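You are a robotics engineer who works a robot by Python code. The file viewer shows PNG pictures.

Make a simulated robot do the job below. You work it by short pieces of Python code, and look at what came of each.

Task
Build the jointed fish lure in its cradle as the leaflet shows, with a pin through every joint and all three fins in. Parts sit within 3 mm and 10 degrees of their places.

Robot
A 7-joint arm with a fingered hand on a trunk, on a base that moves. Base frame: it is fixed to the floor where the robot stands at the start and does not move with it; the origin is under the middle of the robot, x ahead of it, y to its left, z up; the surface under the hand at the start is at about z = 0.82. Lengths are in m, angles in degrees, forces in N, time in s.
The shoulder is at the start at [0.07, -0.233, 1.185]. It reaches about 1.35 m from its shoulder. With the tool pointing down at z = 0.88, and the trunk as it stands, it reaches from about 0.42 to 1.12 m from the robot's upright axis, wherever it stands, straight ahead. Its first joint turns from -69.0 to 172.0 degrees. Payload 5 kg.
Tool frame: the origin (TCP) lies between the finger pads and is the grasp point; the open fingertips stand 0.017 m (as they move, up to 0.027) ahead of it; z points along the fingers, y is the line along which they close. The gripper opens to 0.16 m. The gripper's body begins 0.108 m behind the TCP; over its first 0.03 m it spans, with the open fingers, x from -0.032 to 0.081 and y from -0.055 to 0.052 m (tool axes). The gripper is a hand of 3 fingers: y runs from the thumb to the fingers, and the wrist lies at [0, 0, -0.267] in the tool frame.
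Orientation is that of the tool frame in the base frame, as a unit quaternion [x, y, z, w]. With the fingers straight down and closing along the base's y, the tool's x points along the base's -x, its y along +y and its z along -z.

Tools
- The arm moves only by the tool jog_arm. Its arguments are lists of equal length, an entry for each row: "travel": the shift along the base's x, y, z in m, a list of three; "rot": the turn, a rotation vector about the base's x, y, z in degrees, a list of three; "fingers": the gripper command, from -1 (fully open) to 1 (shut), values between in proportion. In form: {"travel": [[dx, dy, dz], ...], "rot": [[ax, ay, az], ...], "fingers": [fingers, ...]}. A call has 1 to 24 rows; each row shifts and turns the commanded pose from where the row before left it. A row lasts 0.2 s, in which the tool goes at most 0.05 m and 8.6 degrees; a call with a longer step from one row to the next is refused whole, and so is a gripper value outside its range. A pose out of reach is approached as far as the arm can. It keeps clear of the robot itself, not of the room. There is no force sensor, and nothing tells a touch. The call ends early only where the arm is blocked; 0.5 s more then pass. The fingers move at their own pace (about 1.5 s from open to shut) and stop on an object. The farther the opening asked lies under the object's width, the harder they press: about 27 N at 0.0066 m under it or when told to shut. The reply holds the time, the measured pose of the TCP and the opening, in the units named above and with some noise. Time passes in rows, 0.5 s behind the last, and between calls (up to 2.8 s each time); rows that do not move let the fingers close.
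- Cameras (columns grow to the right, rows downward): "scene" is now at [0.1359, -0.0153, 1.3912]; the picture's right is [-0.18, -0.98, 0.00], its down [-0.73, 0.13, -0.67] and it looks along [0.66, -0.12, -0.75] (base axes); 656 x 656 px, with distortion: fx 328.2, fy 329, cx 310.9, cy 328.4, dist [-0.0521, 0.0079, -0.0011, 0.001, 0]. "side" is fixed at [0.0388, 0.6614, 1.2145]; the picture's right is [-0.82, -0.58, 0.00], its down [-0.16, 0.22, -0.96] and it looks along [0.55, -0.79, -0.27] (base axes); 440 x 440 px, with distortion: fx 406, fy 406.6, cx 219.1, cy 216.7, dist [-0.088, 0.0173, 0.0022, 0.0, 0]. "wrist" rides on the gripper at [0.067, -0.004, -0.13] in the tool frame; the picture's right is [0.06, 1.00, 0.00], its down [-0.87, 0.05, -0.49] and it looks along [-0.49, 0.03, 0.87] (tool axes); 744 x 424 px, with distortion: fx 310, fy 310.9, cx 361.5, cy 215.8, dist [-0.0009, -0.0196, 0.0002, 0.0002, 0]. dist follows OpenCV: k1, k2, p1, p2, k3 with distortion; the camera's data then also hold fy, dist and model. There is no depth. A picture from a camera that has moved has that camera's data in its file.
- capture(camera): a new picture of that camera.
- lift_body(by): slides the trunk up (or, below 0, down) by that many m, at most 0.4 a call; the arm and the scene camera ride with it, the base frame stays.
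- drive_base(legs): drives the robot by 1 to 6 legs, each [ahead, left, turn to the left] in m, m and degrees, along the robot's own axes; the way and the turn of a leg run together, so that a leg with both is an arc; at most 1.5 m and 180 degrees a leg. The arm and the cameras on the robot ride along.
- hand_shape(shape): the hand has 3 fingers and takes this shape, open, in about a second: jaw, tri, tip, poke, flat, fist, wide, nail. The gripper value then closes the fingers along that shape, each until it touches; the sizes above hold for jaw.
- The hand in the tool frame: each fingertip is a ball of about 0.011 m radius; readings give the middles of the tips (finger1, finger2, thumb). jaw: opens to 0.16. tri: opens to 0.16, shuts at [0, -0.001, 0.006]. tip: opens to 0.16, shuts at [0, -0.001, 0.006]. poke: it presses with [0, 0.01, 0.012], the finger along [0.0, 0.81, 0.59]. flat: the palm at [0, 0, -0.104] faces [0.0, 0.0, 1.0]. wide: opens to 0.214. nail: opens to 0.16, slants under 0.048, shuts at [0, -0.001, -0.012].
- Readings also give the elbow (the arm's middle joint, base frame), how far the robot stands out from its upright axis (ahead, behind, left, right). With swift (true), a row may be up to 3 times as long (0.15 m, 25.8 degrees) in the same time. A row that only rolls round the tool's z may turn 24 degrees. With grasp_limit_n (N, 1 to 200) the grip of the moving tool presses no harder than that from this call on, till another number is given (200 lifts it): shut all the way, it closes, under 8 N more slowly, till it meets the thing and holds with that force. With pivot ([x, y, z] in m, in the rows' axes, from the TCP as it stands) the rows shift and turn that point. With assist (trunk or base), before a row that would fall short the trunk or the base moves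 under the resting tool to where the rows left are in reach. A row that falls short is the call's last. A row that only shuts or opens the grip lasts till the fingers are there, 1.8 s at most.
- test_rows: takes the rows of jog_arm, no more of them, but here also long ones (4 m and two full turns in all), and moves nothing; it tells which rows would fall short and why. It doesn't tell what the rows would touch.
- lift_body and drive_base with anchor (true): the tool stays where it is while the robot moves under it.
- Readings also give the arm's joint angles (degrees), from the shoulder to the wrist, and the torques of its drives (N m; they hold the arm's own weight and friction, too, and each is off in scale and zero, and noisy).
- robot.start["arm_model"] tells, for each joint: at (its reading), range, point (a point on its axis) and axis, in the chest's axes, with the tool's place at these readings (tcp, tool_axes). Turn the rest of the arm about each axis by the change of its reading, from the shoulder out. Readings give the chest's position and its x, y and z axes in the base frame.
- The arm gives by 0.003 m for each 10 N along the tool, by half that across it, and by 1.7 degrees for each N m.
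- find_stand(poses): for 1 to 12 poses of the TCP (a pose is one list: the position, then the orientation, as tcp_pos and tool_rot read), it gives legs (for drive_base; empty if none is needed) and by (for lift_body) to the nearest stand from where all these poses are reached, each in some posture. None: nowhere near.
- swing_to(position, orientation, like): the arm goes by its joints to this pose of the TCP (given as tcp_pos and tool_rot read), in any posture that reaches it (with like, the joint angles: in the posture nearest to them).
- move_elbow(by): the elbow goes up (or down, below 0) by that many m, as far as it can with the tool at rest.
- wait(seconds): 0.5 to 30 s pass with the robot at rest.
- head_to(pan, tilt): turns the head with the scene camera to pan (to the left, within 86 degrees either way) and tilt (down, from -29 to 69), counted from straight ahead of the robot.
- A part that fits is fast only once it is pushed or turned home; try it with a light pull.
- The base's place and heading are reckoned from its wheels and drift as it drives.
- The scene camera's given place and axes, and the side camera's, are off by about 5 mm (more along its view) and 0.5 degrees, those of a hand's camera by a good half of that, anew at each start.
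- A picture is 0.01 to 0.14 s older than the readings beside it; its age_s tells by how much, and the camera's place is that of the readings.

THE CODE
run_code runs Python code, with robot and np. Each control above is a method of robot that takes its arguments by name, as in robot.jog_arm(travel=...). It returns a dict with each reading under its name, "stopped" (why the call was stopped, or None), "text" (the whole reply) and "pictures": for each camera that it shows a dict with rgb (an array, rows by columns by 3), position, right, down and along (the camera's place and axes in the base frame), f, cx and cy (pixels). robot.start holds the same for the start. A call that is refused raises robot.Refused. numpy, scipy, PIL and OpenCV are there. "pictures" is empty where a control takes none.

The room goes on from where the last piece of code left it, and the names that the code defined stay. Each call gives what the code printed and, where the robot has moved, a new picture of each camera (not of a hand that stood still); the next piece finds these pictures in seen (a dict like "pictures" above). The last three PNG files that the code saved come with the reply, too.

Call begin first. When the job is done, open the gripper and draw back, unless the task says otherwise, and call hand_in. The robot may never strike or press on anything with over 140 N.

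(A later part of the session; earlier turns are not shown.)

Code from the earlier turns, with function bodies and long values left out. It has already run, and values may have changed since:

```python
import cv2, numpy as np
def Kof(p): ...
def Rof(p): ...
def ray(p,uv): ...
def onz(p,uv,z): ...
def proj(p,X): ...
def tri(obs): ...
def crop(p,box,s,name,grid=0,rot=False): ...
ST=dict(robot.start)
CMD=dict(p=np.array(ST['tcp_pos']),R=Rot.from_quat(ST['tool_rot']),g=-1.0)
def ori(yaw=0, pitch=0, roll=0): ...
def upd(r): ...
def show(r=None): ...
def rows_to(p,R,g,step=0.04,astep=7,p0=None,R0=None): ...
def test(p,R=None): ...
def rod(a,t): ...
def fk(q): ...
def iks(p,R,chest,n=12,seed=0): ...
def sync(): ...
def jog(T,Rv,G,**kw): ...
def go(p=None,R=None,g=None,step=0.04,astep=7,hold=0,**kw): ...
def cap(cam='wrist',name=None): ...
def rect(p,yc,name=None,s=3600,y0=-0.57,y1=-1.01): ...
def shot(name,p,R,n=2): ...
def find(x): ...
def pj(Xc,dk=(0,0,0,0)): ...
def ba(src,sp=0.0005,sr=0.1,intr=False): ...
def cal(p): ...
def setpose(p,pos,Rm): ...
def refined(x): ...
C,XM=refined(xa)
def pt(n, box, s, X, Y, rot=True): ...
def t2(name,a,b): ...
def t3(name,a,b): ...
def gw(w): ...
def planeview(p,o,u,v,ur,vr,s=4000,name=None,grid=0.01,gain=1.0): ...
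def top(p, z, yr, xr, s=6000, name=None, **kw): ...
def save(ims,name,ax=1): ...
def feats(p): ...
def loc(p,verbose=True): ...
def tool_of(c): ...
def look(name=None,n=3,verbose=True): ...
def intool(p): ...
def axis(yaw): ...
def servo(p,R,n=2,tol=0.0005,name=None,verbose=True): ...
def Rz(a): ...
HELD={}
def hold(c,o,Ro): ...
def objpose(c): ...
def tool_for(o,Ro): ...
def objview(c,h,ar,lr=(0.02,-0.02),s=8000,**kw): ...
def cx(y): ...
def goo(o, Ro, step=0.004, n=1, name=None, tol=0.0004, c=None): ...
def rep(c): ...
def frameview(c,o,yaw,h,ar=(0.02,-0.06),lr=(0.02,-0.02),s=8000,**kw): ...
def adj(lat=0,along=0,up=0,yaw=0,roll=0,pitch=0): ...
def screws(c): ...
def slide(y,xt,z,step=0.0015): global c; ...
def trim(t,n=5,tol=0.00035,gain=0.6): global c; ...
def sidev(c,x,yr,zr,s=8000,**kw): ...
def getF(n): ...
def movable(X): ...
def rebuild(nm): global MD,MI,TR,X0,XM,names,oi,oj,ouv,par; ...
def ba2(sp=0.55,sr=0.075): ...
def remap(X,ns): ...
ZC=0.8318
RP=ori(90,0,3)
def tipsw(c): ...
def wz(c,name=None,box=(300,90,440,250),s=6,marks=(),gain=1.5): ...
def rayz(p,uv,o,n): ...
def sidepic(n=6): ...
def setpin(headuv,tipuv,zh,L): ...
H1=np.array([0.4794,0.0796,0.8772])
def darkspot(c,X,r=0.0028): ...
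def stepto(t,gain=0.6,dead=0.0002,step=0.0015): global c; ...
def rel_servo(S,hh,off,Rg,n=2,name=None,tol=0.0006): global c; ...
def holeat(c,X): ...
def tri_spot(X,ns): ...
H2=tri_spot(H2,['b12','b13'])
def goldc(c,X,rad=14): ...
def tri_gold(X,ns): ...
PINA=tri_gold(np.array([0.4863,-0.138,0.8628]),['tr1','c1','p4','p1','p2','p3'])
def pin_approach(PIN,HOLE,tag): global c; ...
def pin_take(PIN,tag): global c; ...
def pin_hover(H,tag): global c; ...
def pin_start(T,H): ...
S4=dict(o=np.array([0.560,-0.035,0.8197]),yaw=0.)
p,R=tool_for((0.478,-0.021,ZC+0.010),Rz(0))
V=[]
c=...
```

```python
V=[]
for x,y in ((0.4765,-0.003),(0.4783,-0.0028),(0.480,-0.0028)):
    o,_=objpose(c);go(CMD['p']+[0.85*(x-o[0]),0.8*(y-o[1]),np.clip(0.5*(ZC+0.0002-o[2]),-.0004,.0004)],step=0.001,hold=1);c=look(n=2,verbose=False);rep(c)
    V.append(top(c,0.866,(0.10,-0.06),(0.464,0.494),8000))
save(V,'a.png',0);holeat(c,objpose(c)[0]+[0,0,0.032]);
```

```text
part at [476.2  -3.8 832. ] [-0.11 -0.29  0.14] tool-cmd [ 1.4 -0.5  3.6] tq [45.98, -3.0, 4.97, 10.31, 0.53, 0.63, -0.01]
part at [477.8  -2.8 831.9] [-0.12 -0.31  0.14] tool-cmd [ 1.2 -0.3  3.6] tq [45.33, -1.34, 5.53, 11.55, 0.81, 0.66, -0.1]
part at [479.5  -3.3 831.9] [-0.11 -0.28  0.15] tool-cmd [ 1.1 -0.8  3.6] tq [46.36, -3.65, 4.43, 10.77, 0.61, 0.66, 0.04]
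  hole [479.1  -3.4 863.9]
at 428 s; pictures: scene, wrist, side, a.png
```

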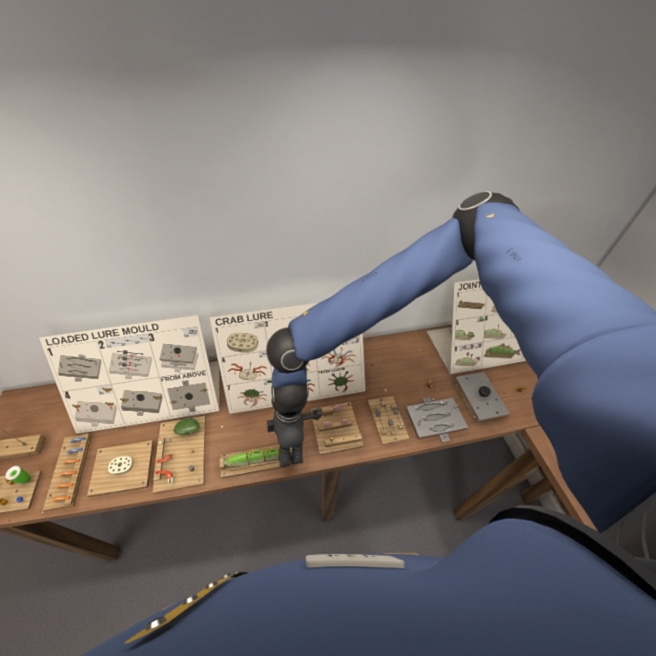

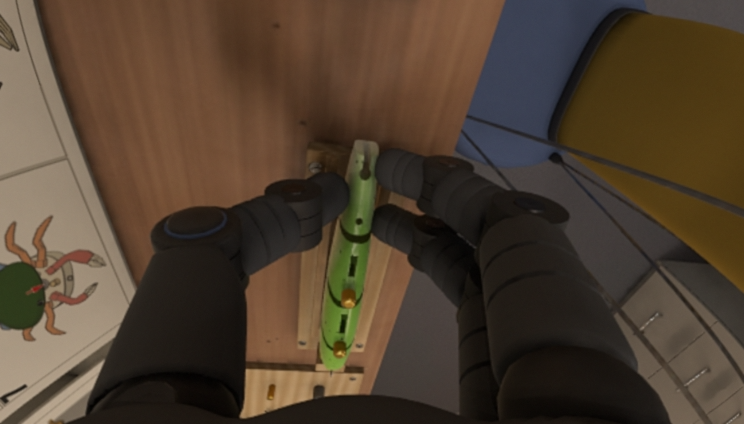

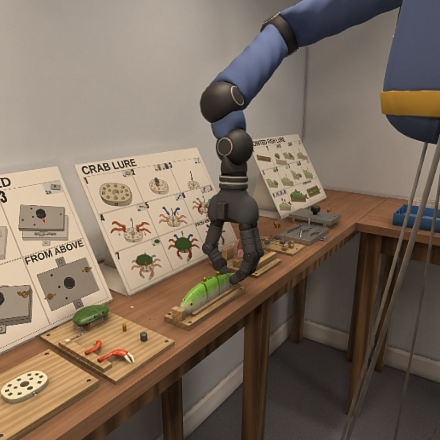

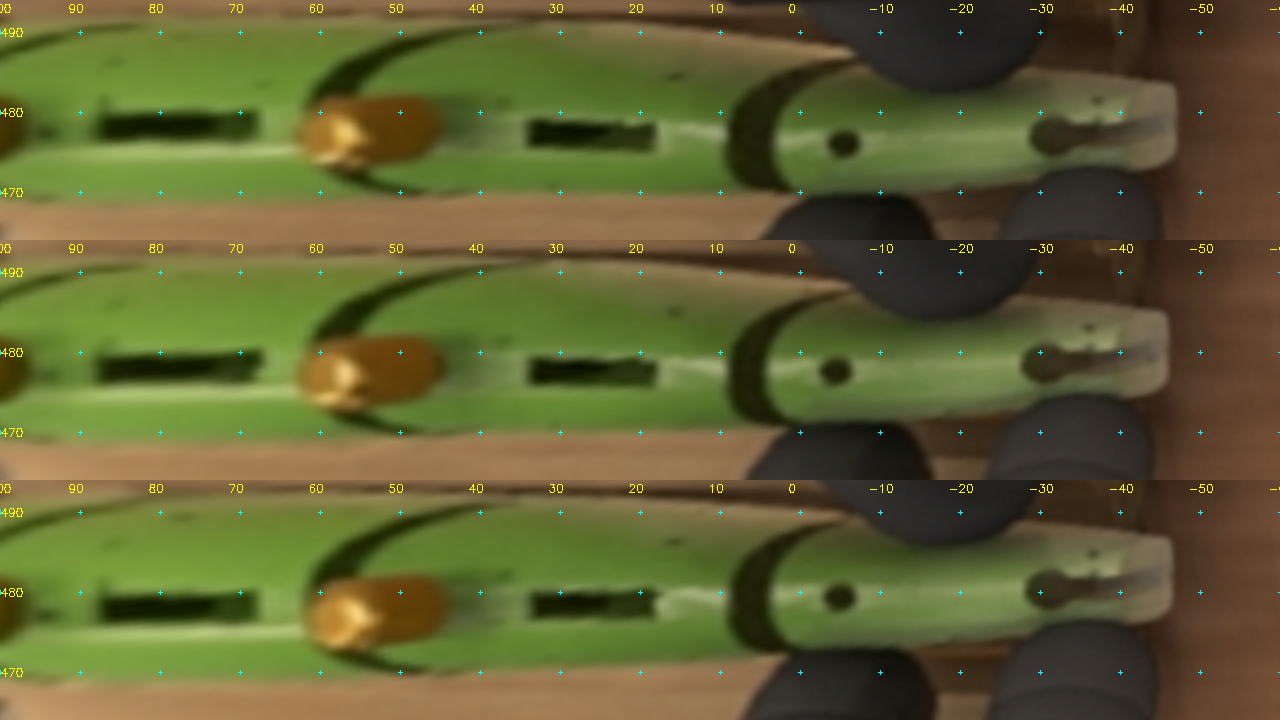

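```python
H3=np.array([0.4794,-0.0026,ZC+0.032])
for i in range(7):
    e=H3-holeat(c,objpose(c)[0]+[0,0,0.032]);e[2]=0
    if np.abs(e).max()<0.0004: break
    go(CMD['p']+0.55*e,hold=1);c=look(n=2,verbose=False);rep(c)
go(g=gw(0.02),hold=1);go(g=gw(0.032),hold=1);print(ST['grip_width'])
c=look('z4')
go(CMD['p']+[0,0,0.06],step=0.01);go(g=gw(0.08));go((0.476,0.016,0.915),ori(90,-20),hold=1);c=look('z5');print(c['position'])
H3=tri_spot(H3,['z4','z5'])
save([top(C[n],0.8638,(0.10,-0.05),(0.46,0.50),9000) for n in ('z4','z5')],'a.png',0)
```

```text
hole [479.1  -3.4 863.9]
part at [479.9  -2.1 833. ] [-0.07 -0.26  0.11] tool-cmd [1.2 0.1 4.6] tq [44.99, -3.68, 3.85, 11.76, 0.53, 0.7, -0.05]
  hole [479.5  -2.2 865. ]
0.0313
loc n 107 inl 76 sd [0.27 0.18 0.26] tool [ 0.4801 -0.0116  0.8613] ypr [94.56  6.21  2.54] -cmd mm [1.3 0.  4.6]
loc n 81 inl 62 sd [0.22 0.21 0.13] tool [0.4775 0.0169 0.9196] ypr [ 90.17 -20.06  -0.33] -cmd mm [1.5 0.9 4.6]
[ 0.4804 -0.001   1.071 ]
spot [ 0.4793 -0.0018  0.8635] [0.2, 0.1]
at 435 s; pictures: scene, wrist, side, a.png
```

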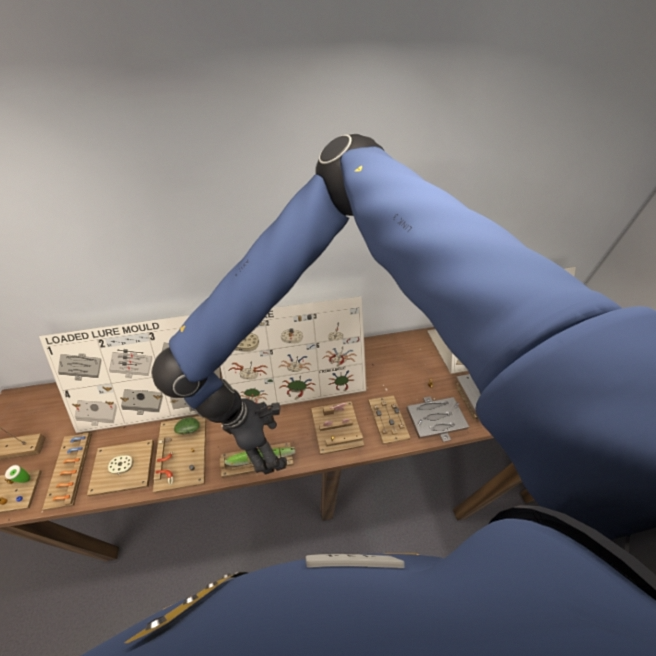

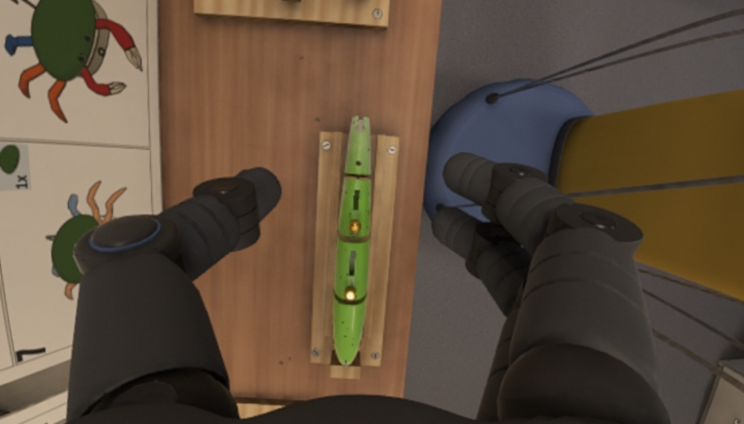

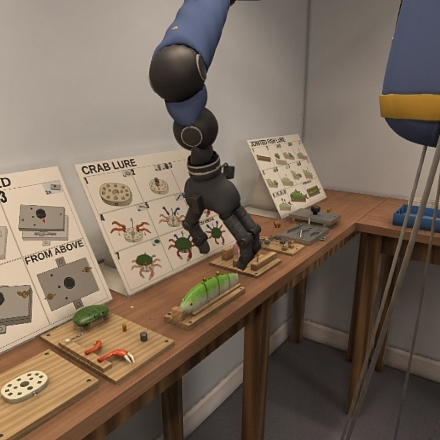

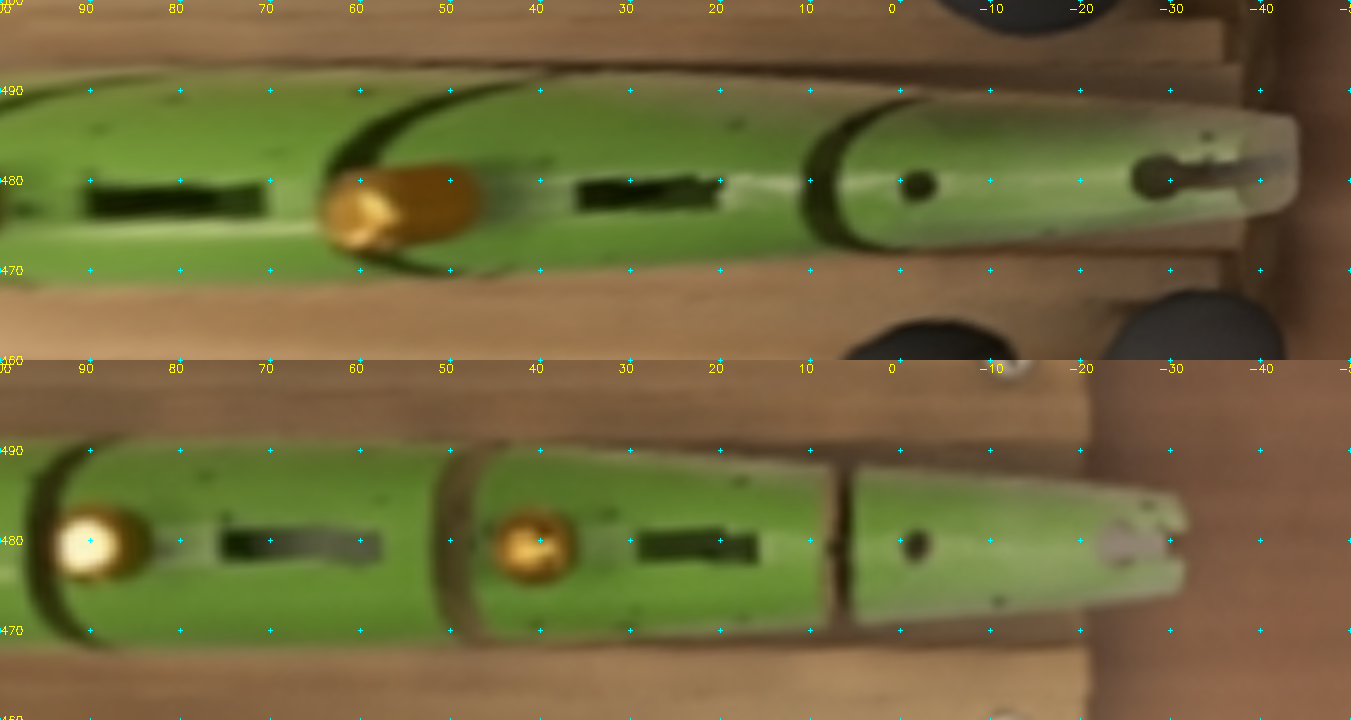

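```python
HOLEA=np.array([0.4866,-0.1375,0.8435])
go((0.48,-0.04,0.95),RP,step=0.025)
pin_approach(PINA+[0,0,0.0006],HOLEA,'k0')
```

```text
0.0151 [[0.0147, 0.0176, 0.0067], [-0.0152, 0.0183, 0.0069], [-0.0006, -0.018, 0.0047]]
 servo err mm [-1.12  1.82 -4.32] deg [ 0.03  0.06 -0.12]
 servo err mm [-0.85 -1.17 -1.08] deg [ 0.09  0.08 -0.06]
 err [-1.73 -0.36  0.3 ]
 err [ 0.39 -0.25 -0.08]
loc n 55 inl 25 sd [0.28 0.23 0.23] tool [ 0.4866 -0.1298  0.8686] ypr [90.12 -0.01  2.91] -cmd mm [ 1.7 -0.9  3.3]
0.0062 [[-14.3387  -6.5315   0.2054]
 [-15.1584  23.1666  -0.8638]
 [ 15.8357   8.334   -0.4342]]
at 444 s; pictures: scene, wrist, side, a.png
```

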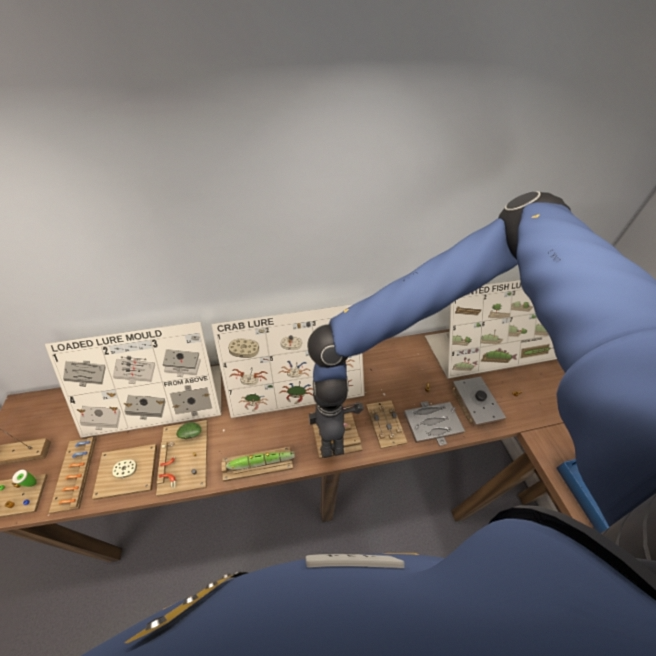

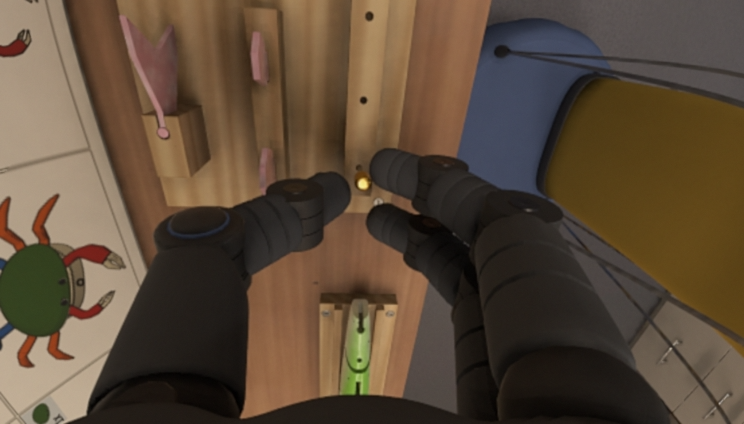

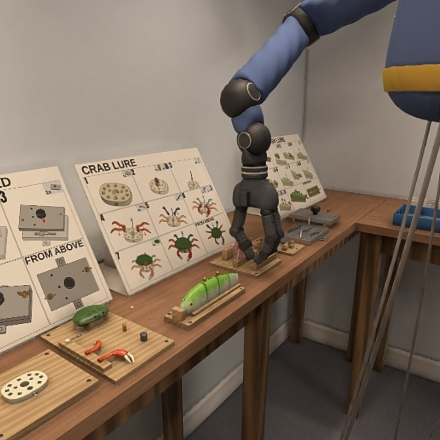

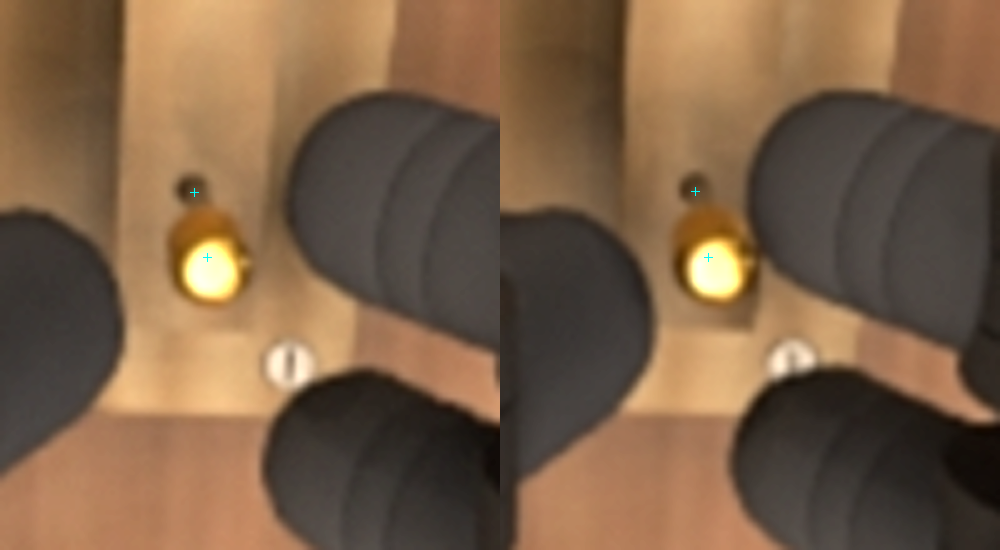

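```python
pin_take(PINA,'k')
```

```text
loc n 54 inl 25 sd [0.28 0.24 0.26] tool [ 0.4867 -0.1297  0.8683] ypr [90.12 -0.03  2.89] -cmd mm [ 1.8 -0.8  3. ]
0.0 [[-10.6566  -6.3085  -0.1155]
 [ -5.4575  23.4025   0.9066]
 [ 10.802    8.7354   1.0939]]
loc n 61 inl 25 sd [0.26 0.23 0.22] tool [ 0.4857 -0.1294  0.8747] ypr [90.08 -0.01  2.84] -cmd mm [ 0.8 -0.5  4.4]
loc n 71 inl 33 sd [0.23 0.23 0.2 ] tool [ 0.4864 -0.1286  0.882 ] ypr [90.06 -0.09  2.87] -cmd mm [1.5 0.2 4.7]
loc n 88 inl 36 sd [0.24 0.23 0.21] tool [ 0.4855 -0.1287  0.8902] ypr [90.15  0.01  2.92] -cmd mm [0.6 0.1 5.9]
loc n 101 inl 54 sd [0.24 0.23 0.19] tool [ 0.4859 -0.1291  0.9041] ypr [90.11  0.03  2.9 ] -cmd mm [ 1.  -0.2  4.8]
0.0 [[0.0154, 0.0117, 0.0058], [-0.0149, 0.0057, 0.0052], [-0.0002, -0.0105, 0.0042]]
head in tool [0.0085 0.0003 0.0058]
at 451 s; pictures: scene, wrist, side, a.png
```

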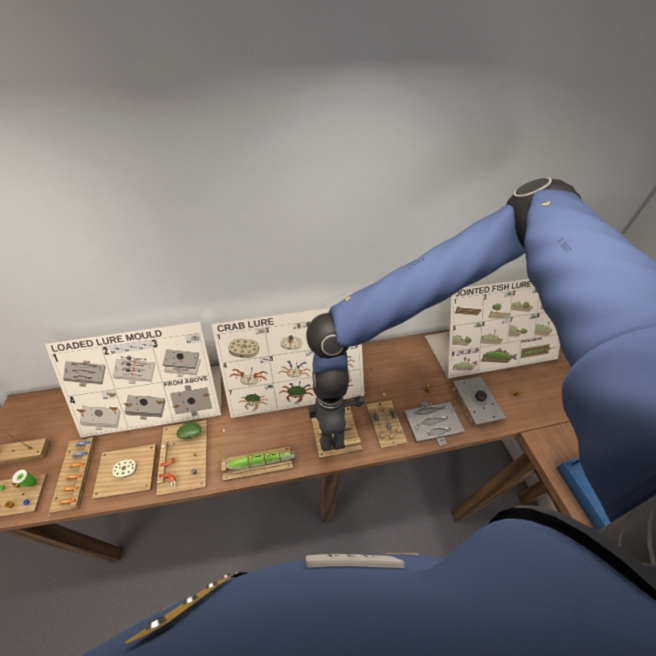

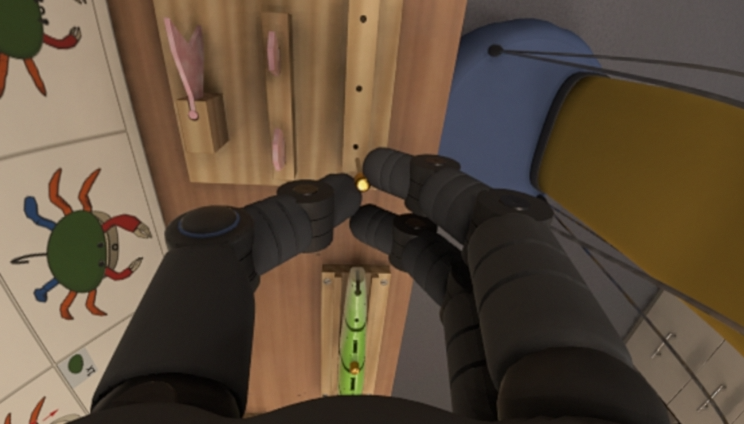

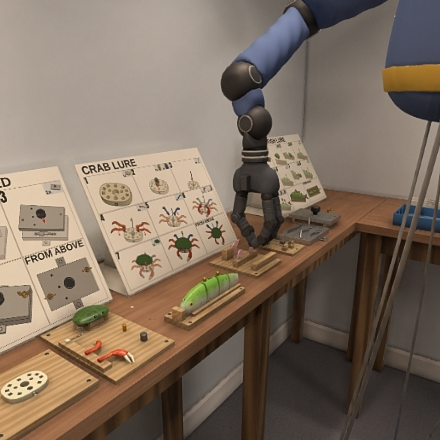

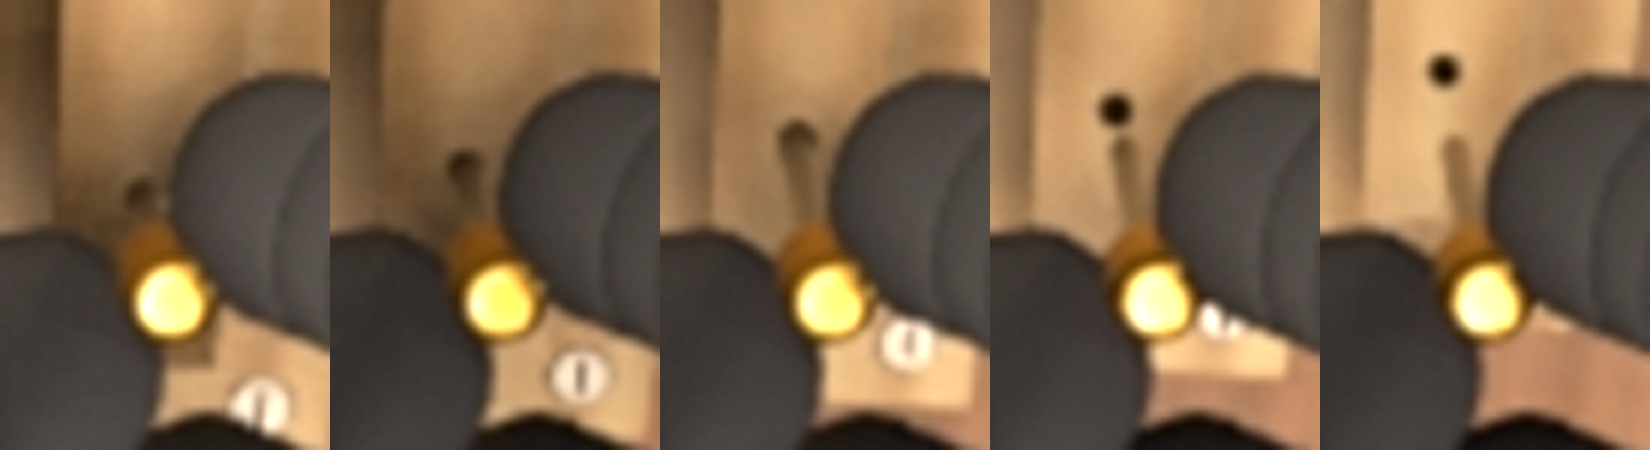

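```python
setpin((361.6,181.8),(356.9,158.4),0.0056,0.033)
HELD['R']=HELD['R']*Rz(-25)
pin_hover(H3,'m');show()
```

```text
pin tip [ 0.0084 -0.0024  0.0386] head [0.0079 0.0003 0.0056] tilt vs RP [ 1.7813 -0.7752]
 servo err mm [-0.98 -0.78 -5.53] deg [-0.28  0.05  0.05]
 servo err mm [-0.79  0.16 -1.46] deg [-0.27  0.08  0.08]
part at [480.2  -1.8 877. ] [-0.08 -0.08  0.27] tool-cmd [1.6 0.5 5.9] tq [47.84, -3.07, 3.63, 10.87, 0.45, 0.68, -0.1]
hole seen [ 0.4792 -0.0019  0.8635]
part at [479.9  -2.6 870.8] [-0.13 -0.12  0.26] tool-cmd [ 1.8 -0.3  6.1] tq [47.13, -4.7, 4.31, 10.68, 0.38, 0.62, -0.03]
hole seen [ 0.4792 -0.0021  0.8635]
t 456.9 tcp [0.4776, 0.0058, 0.911] ypr [114.9   1.    4.6] w 0.0 stop None q [83.0, 16.0, -118.9, 118.0, -65.6, -15.5, -15.5]
at 457 s; pictures: scene, wrist, side, a.png
```

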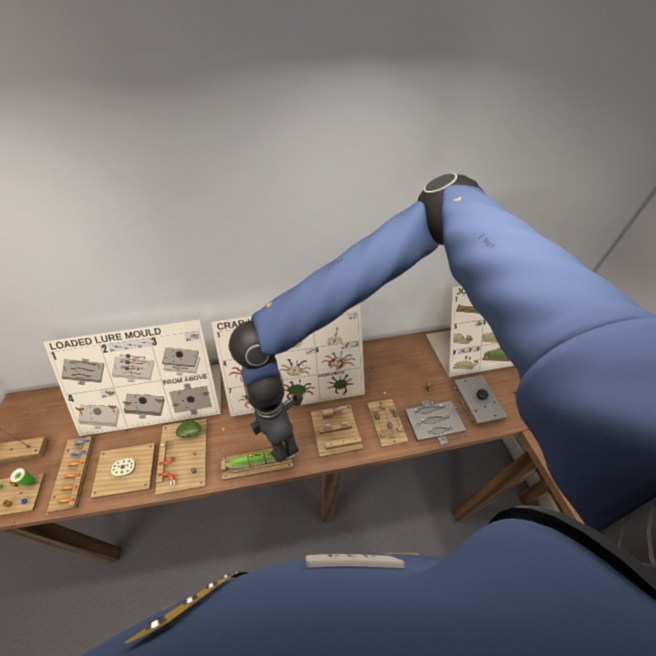

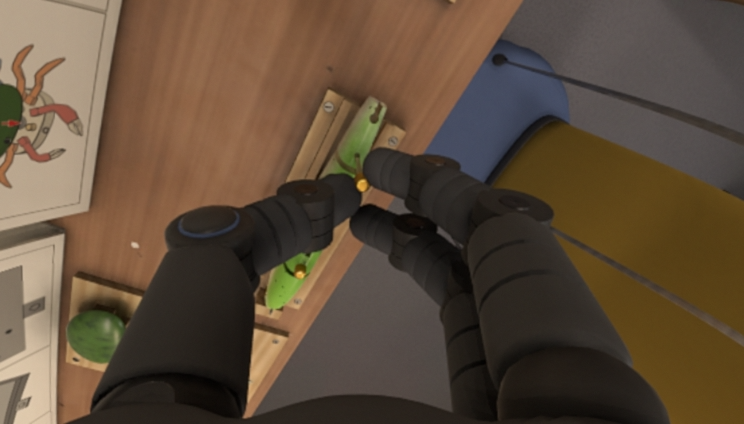

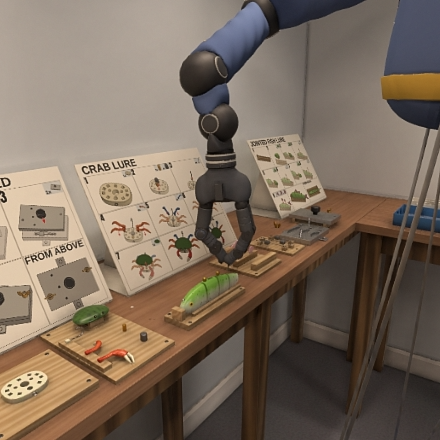

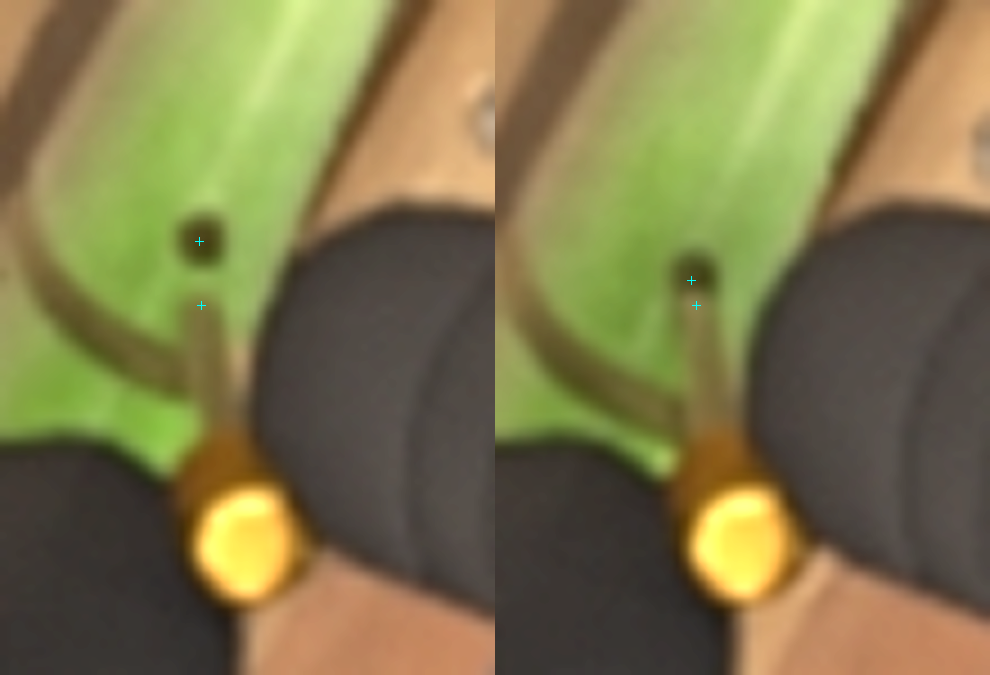

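```python
T3=np.array([0.4792,-0.0019,0.8638])
pin_start(T3,H3)
```

```text
part at [477.7  -2.7 867.5] [-0.13 -0.14  0.2 ] tool-cmd [-0.1 -0.7  5.8] tq [47.13, -4.27, 5.36, 11.37, 0.48, 0.72, -0.03]
part at [478.1  -2.3 866.3] [-0.11 -0.11  0.26] tool-cmd [-0.4 -0.8  6.3] tq [47.48, -3.6, 5.28, 9.79, 0.28, 0.52, -0.06]
part at [479.4  -2.3 864.1] [-0.14 -0.08  0.21] tool-cmd [ 0.4 -1.   5.3] tq [46.56, -3.79, 4.28, 11.1, 0.35, 0.63, -0.06]
part at [479.3  -2.3 864.2] [-0.12 -0.14  0.23] tool-cmd [ 0.3 -1.2  4.6] tq [46.99, -4.75, 3.6, 10.78, 0.27, 0.66, -0.17]
part at [479.8  -1.9 865.6] [-0.1  -0.13  0.29] tool-cmd [ 0.8 -1.1  5.2] tq [46.23, -3.24, 4.26, 9.5, 0.13, 0.74, -0.06]
part at [479.   -1.5 865.5] [-0.1  -0.09  0.28] tool-cmd [ 0.4 -0.6  5.7] tq [46.74, -5.81, 4.24, 10.87, 0.24, 0.58, 0.02]
part at [479.1  -1.2 864.5] [-0.14 -0.11  0.21] tool-cmd [ 0.4 -0.   5.2] tq [45.14, -4.44, 4.81, 10.1, 0.23, 0.57, -0.17]
part at [479.   -2.1 865.6] [-0.13 -0.16  0.24] tool-cmd [ 0.4 -0.6  5.8] tq [46.65, -5.06, 4.52, 10.77, 0.45, 0.67, -0.01]
part at [479.6  -1.8 862.7] [-0.09 -0.11  0.25] tool-cmd [ 1.  -0.4  5.1] tq [47.49, -3.94, 4.1, 10.43, 0.26, 0.62, 0.07]
part at [478.8  -1.3 860.6] [-0.08 -0.1   0.26] tool-cmd [0.4 0.  4.1] tq [46.81, -4.95, 4.71, 10.15, 0.29, 0.63, -0.07]
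part at [478.9  -1.2 859.6] [-0.11 -0.14  0.22] tool-cmd [0.2 0.5 4.4] tq [47.32, -4.44, 4.1, 11.45, 0.28, 0.63, -0.06]
[[0.0154, 0.0117, 0.0058], [-0.0149, 0.0057, 0.0052], [-0.0002, -0.0105, 0.0042]]
at 463 s; pictures: scene, wrist, side, a.png
```

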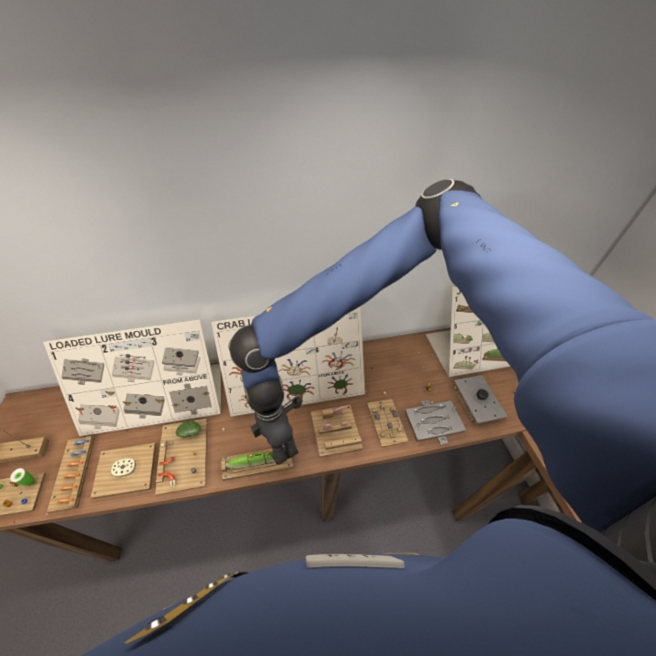

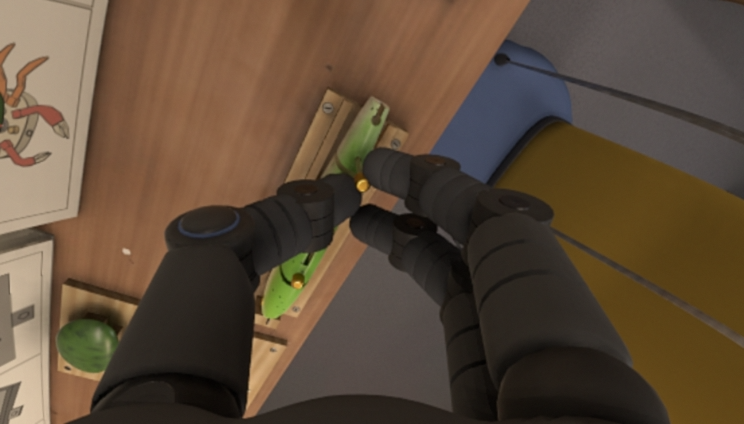

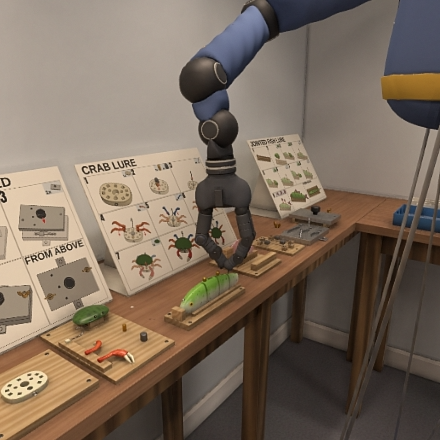

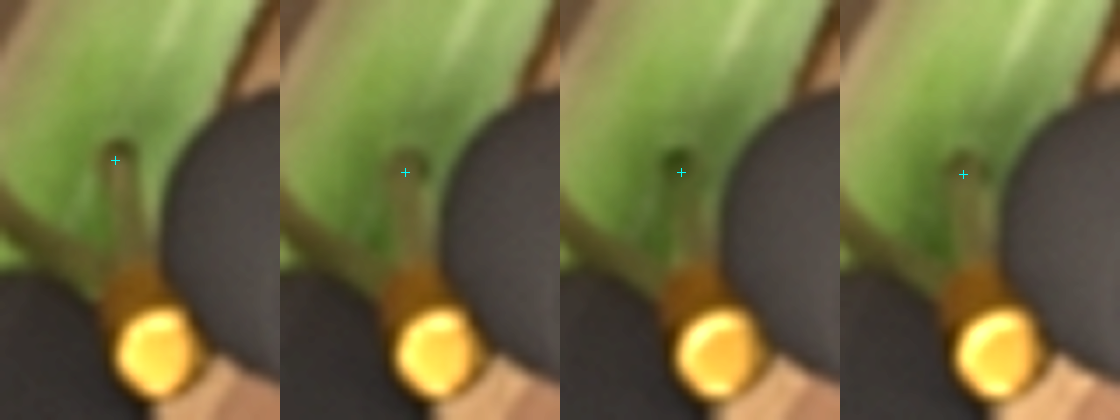

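```python
V=[];T3=np.array([0.4792,-0.0021,0.8638])
for h in (-0.007,-0.010,-0.0125,-0.0145):
    stepto(T3+[0,0,h],gain=0.5);V.append(wz(c,box=(335,135,385,200),s=5,marks=[H3]))
go(g=gw(0.010),hold=1);go(g=gw(0.026),hold=1);c=look('m2');V.append(wz(c,box=(335,135,385,200),s=5,marks=[H3]))
save(V,'a.png')
go(CMD['p']+[0,0,0.05],step=0.01);go(g=-1)
go((0.50,0.02,0.945),ori(30,15),step=0.02);go((0.49,0.025,0.925),ori(0,33),hold=1);c=look('m3')
save([sidev(c,0.4794,(0.11,-0.045),(0.825,0.905),9000,gain=1.2)],'b.png')
for H in (H1,H2,H3): print(H,onz(c,goldc(c,H+[0,0,0.0042]),H[2]+0.0042))
tri_gold(H3+[0,0,0.0042],['m2','m3']);
```

```text
part at [480.1  -2.2 857.4] [-0.1  -0.1   0.23] tool-cmd [ 1.3 -0.1  5. ] tq [47.46, -4.96, 4.91, 9.8, 0.29, 0.58, -0.12]
part at [479.6  -1.4 853.2] [-0.08 -0.02  0.2 ] tool-cmd [1.3 0.7 4.4] tq [47.26, -4.85, 3.83, 10.47, 0.26, 0.57, -0.09]
part at [478.7  -2.1 852.9] [-0.1  -0.11  0.23] tool-cmd [0.5 0.4 6. ] tq [46.49, -5.17, 5.55, 11.01, 0.34, 0.74, -0.16]
part at [478.9  -2.8 849.2] [-0.16 -0.13  0.15] tool-cmd [ 0.5 -0.3  5.9] tq [47.1, -4.63, 3.81, 10.66, 0.4, 0.58, -0.23]
loc n 76 inl 45 sd [0.27 0.14 0.23] tool [0.4761 0.0049 0.8882] ypr [114.81   0.82   4.56] -cmd mm [0.4 0.1 6.2]
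loc n 278 inl 182 sd [0.09 0.13 0.15] tool [0.4911 0.0282 0.9293] ypr [-0.25 33.09 -0.17] -cmd mm [1.1 3.2 4.3]
[0.4794 0.0796 0.8772] [0.4794 0.0811 0.8814]
[0.4795 0.0373 0.8743] [0.4797 0.0386 0.8785]
[ 0.4793 -0.0018  0.8635] [ 0.4802 -0.0035  0.8677]
gold [ 0.4785 -0.0032  0.8695] [0.3, 0.3]
at 477 s; pictures: scene, wrist, side, a.png, b.png
```

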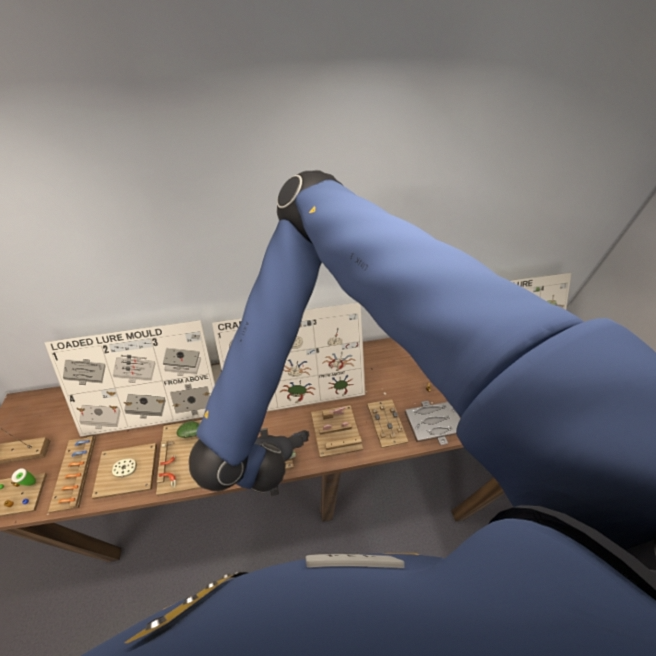

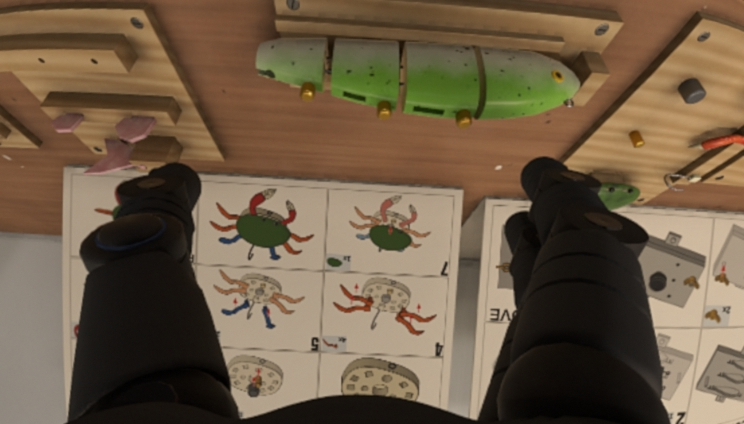

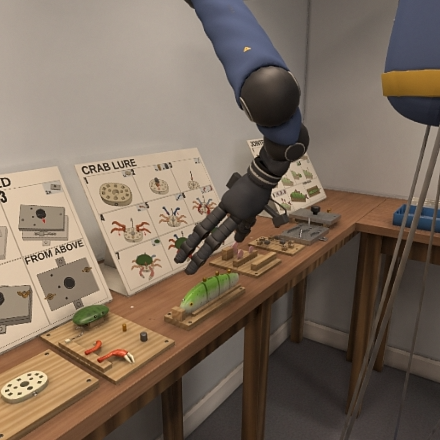

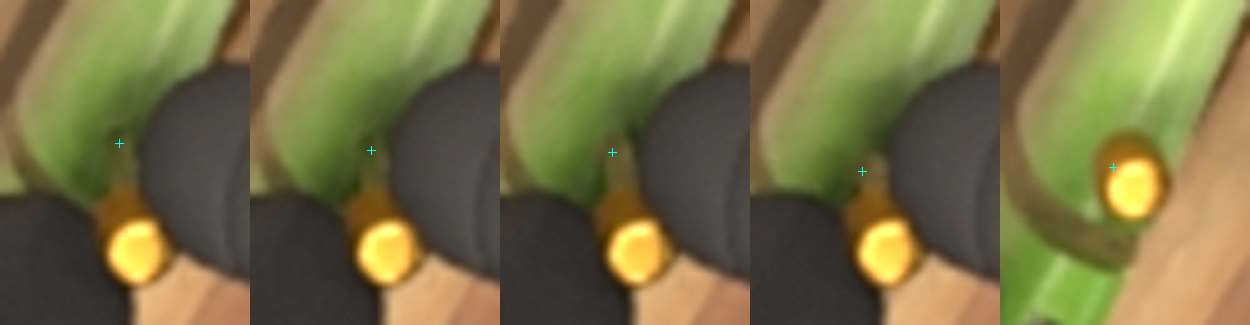

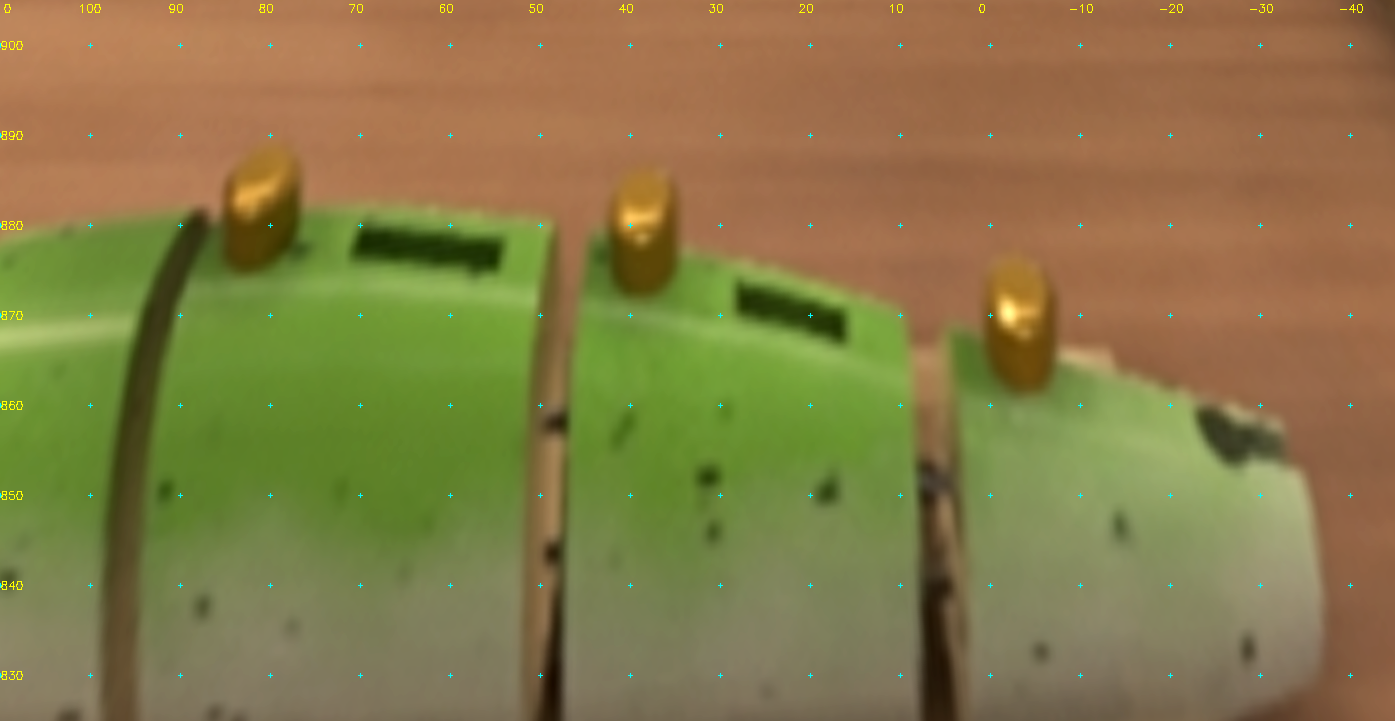

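```python
go((0.51,-0.05,0.95),ori(0,25),step=0.03)
go((0.545,-0.17,0.915),ori(0,33),step=0.03,hold=1);c=look('n0')
go((0.54,-0.15,0.93),ori(0,0),step=0.03,hold=1);c=look('n1')
go((0.545,-0.12,0.93),ori(90,0),step=0.03,hold=1);c=look('n2')
save([np.hstack([sidev(C[n],0.533,(-0.115,-0.21),(0.835,0.875),7500,grid=0.005) for n in ('n0','c1')]),np.hstack([sidev(C[n],0.5795,(-0.125,-0.22),(0.82,0.875),7500,grid=0.005) for n in ('n0','c1')])],'a.png',0)
save([top(C['n2'],z,(-0.115,-0.215),xr,12000,grid=0.005) for z,xr in ((0.858,(0.523,0.543)),(0.856,(0.568,0.592)))]+[top(C['n1'],0.8435,(-0.115,-0.215),(0.523,0.548),12000,grid=0.005)],'b.png',0)
```

```text
loc n 501 inl 391 sd [0.07 0.07 0.14] tool [ 0.5475 -0.1692  0.9197] ypr [-0.2  33.05 -0.1 ] -cmd mm [2.5 0.8 4.7]
loc n 347 inl 245 sd [0.14 0.09 0.1 ] tool [ 0.5422 -0.1491  0.9341] ypr [-0.01  0.23 -0.33] -cmd mm [2.2 0.9 4.1]
loc n 151 inl 98 sd [0.19 0.12 0.12] tool [ 0.546  -0.1191  0.9351] ypr [90.22  0.1  -0.41] -cmd mm [1.  0.9 5.1]
at 486 s; pictures: scene, wrist, side, a.png, b.png
```

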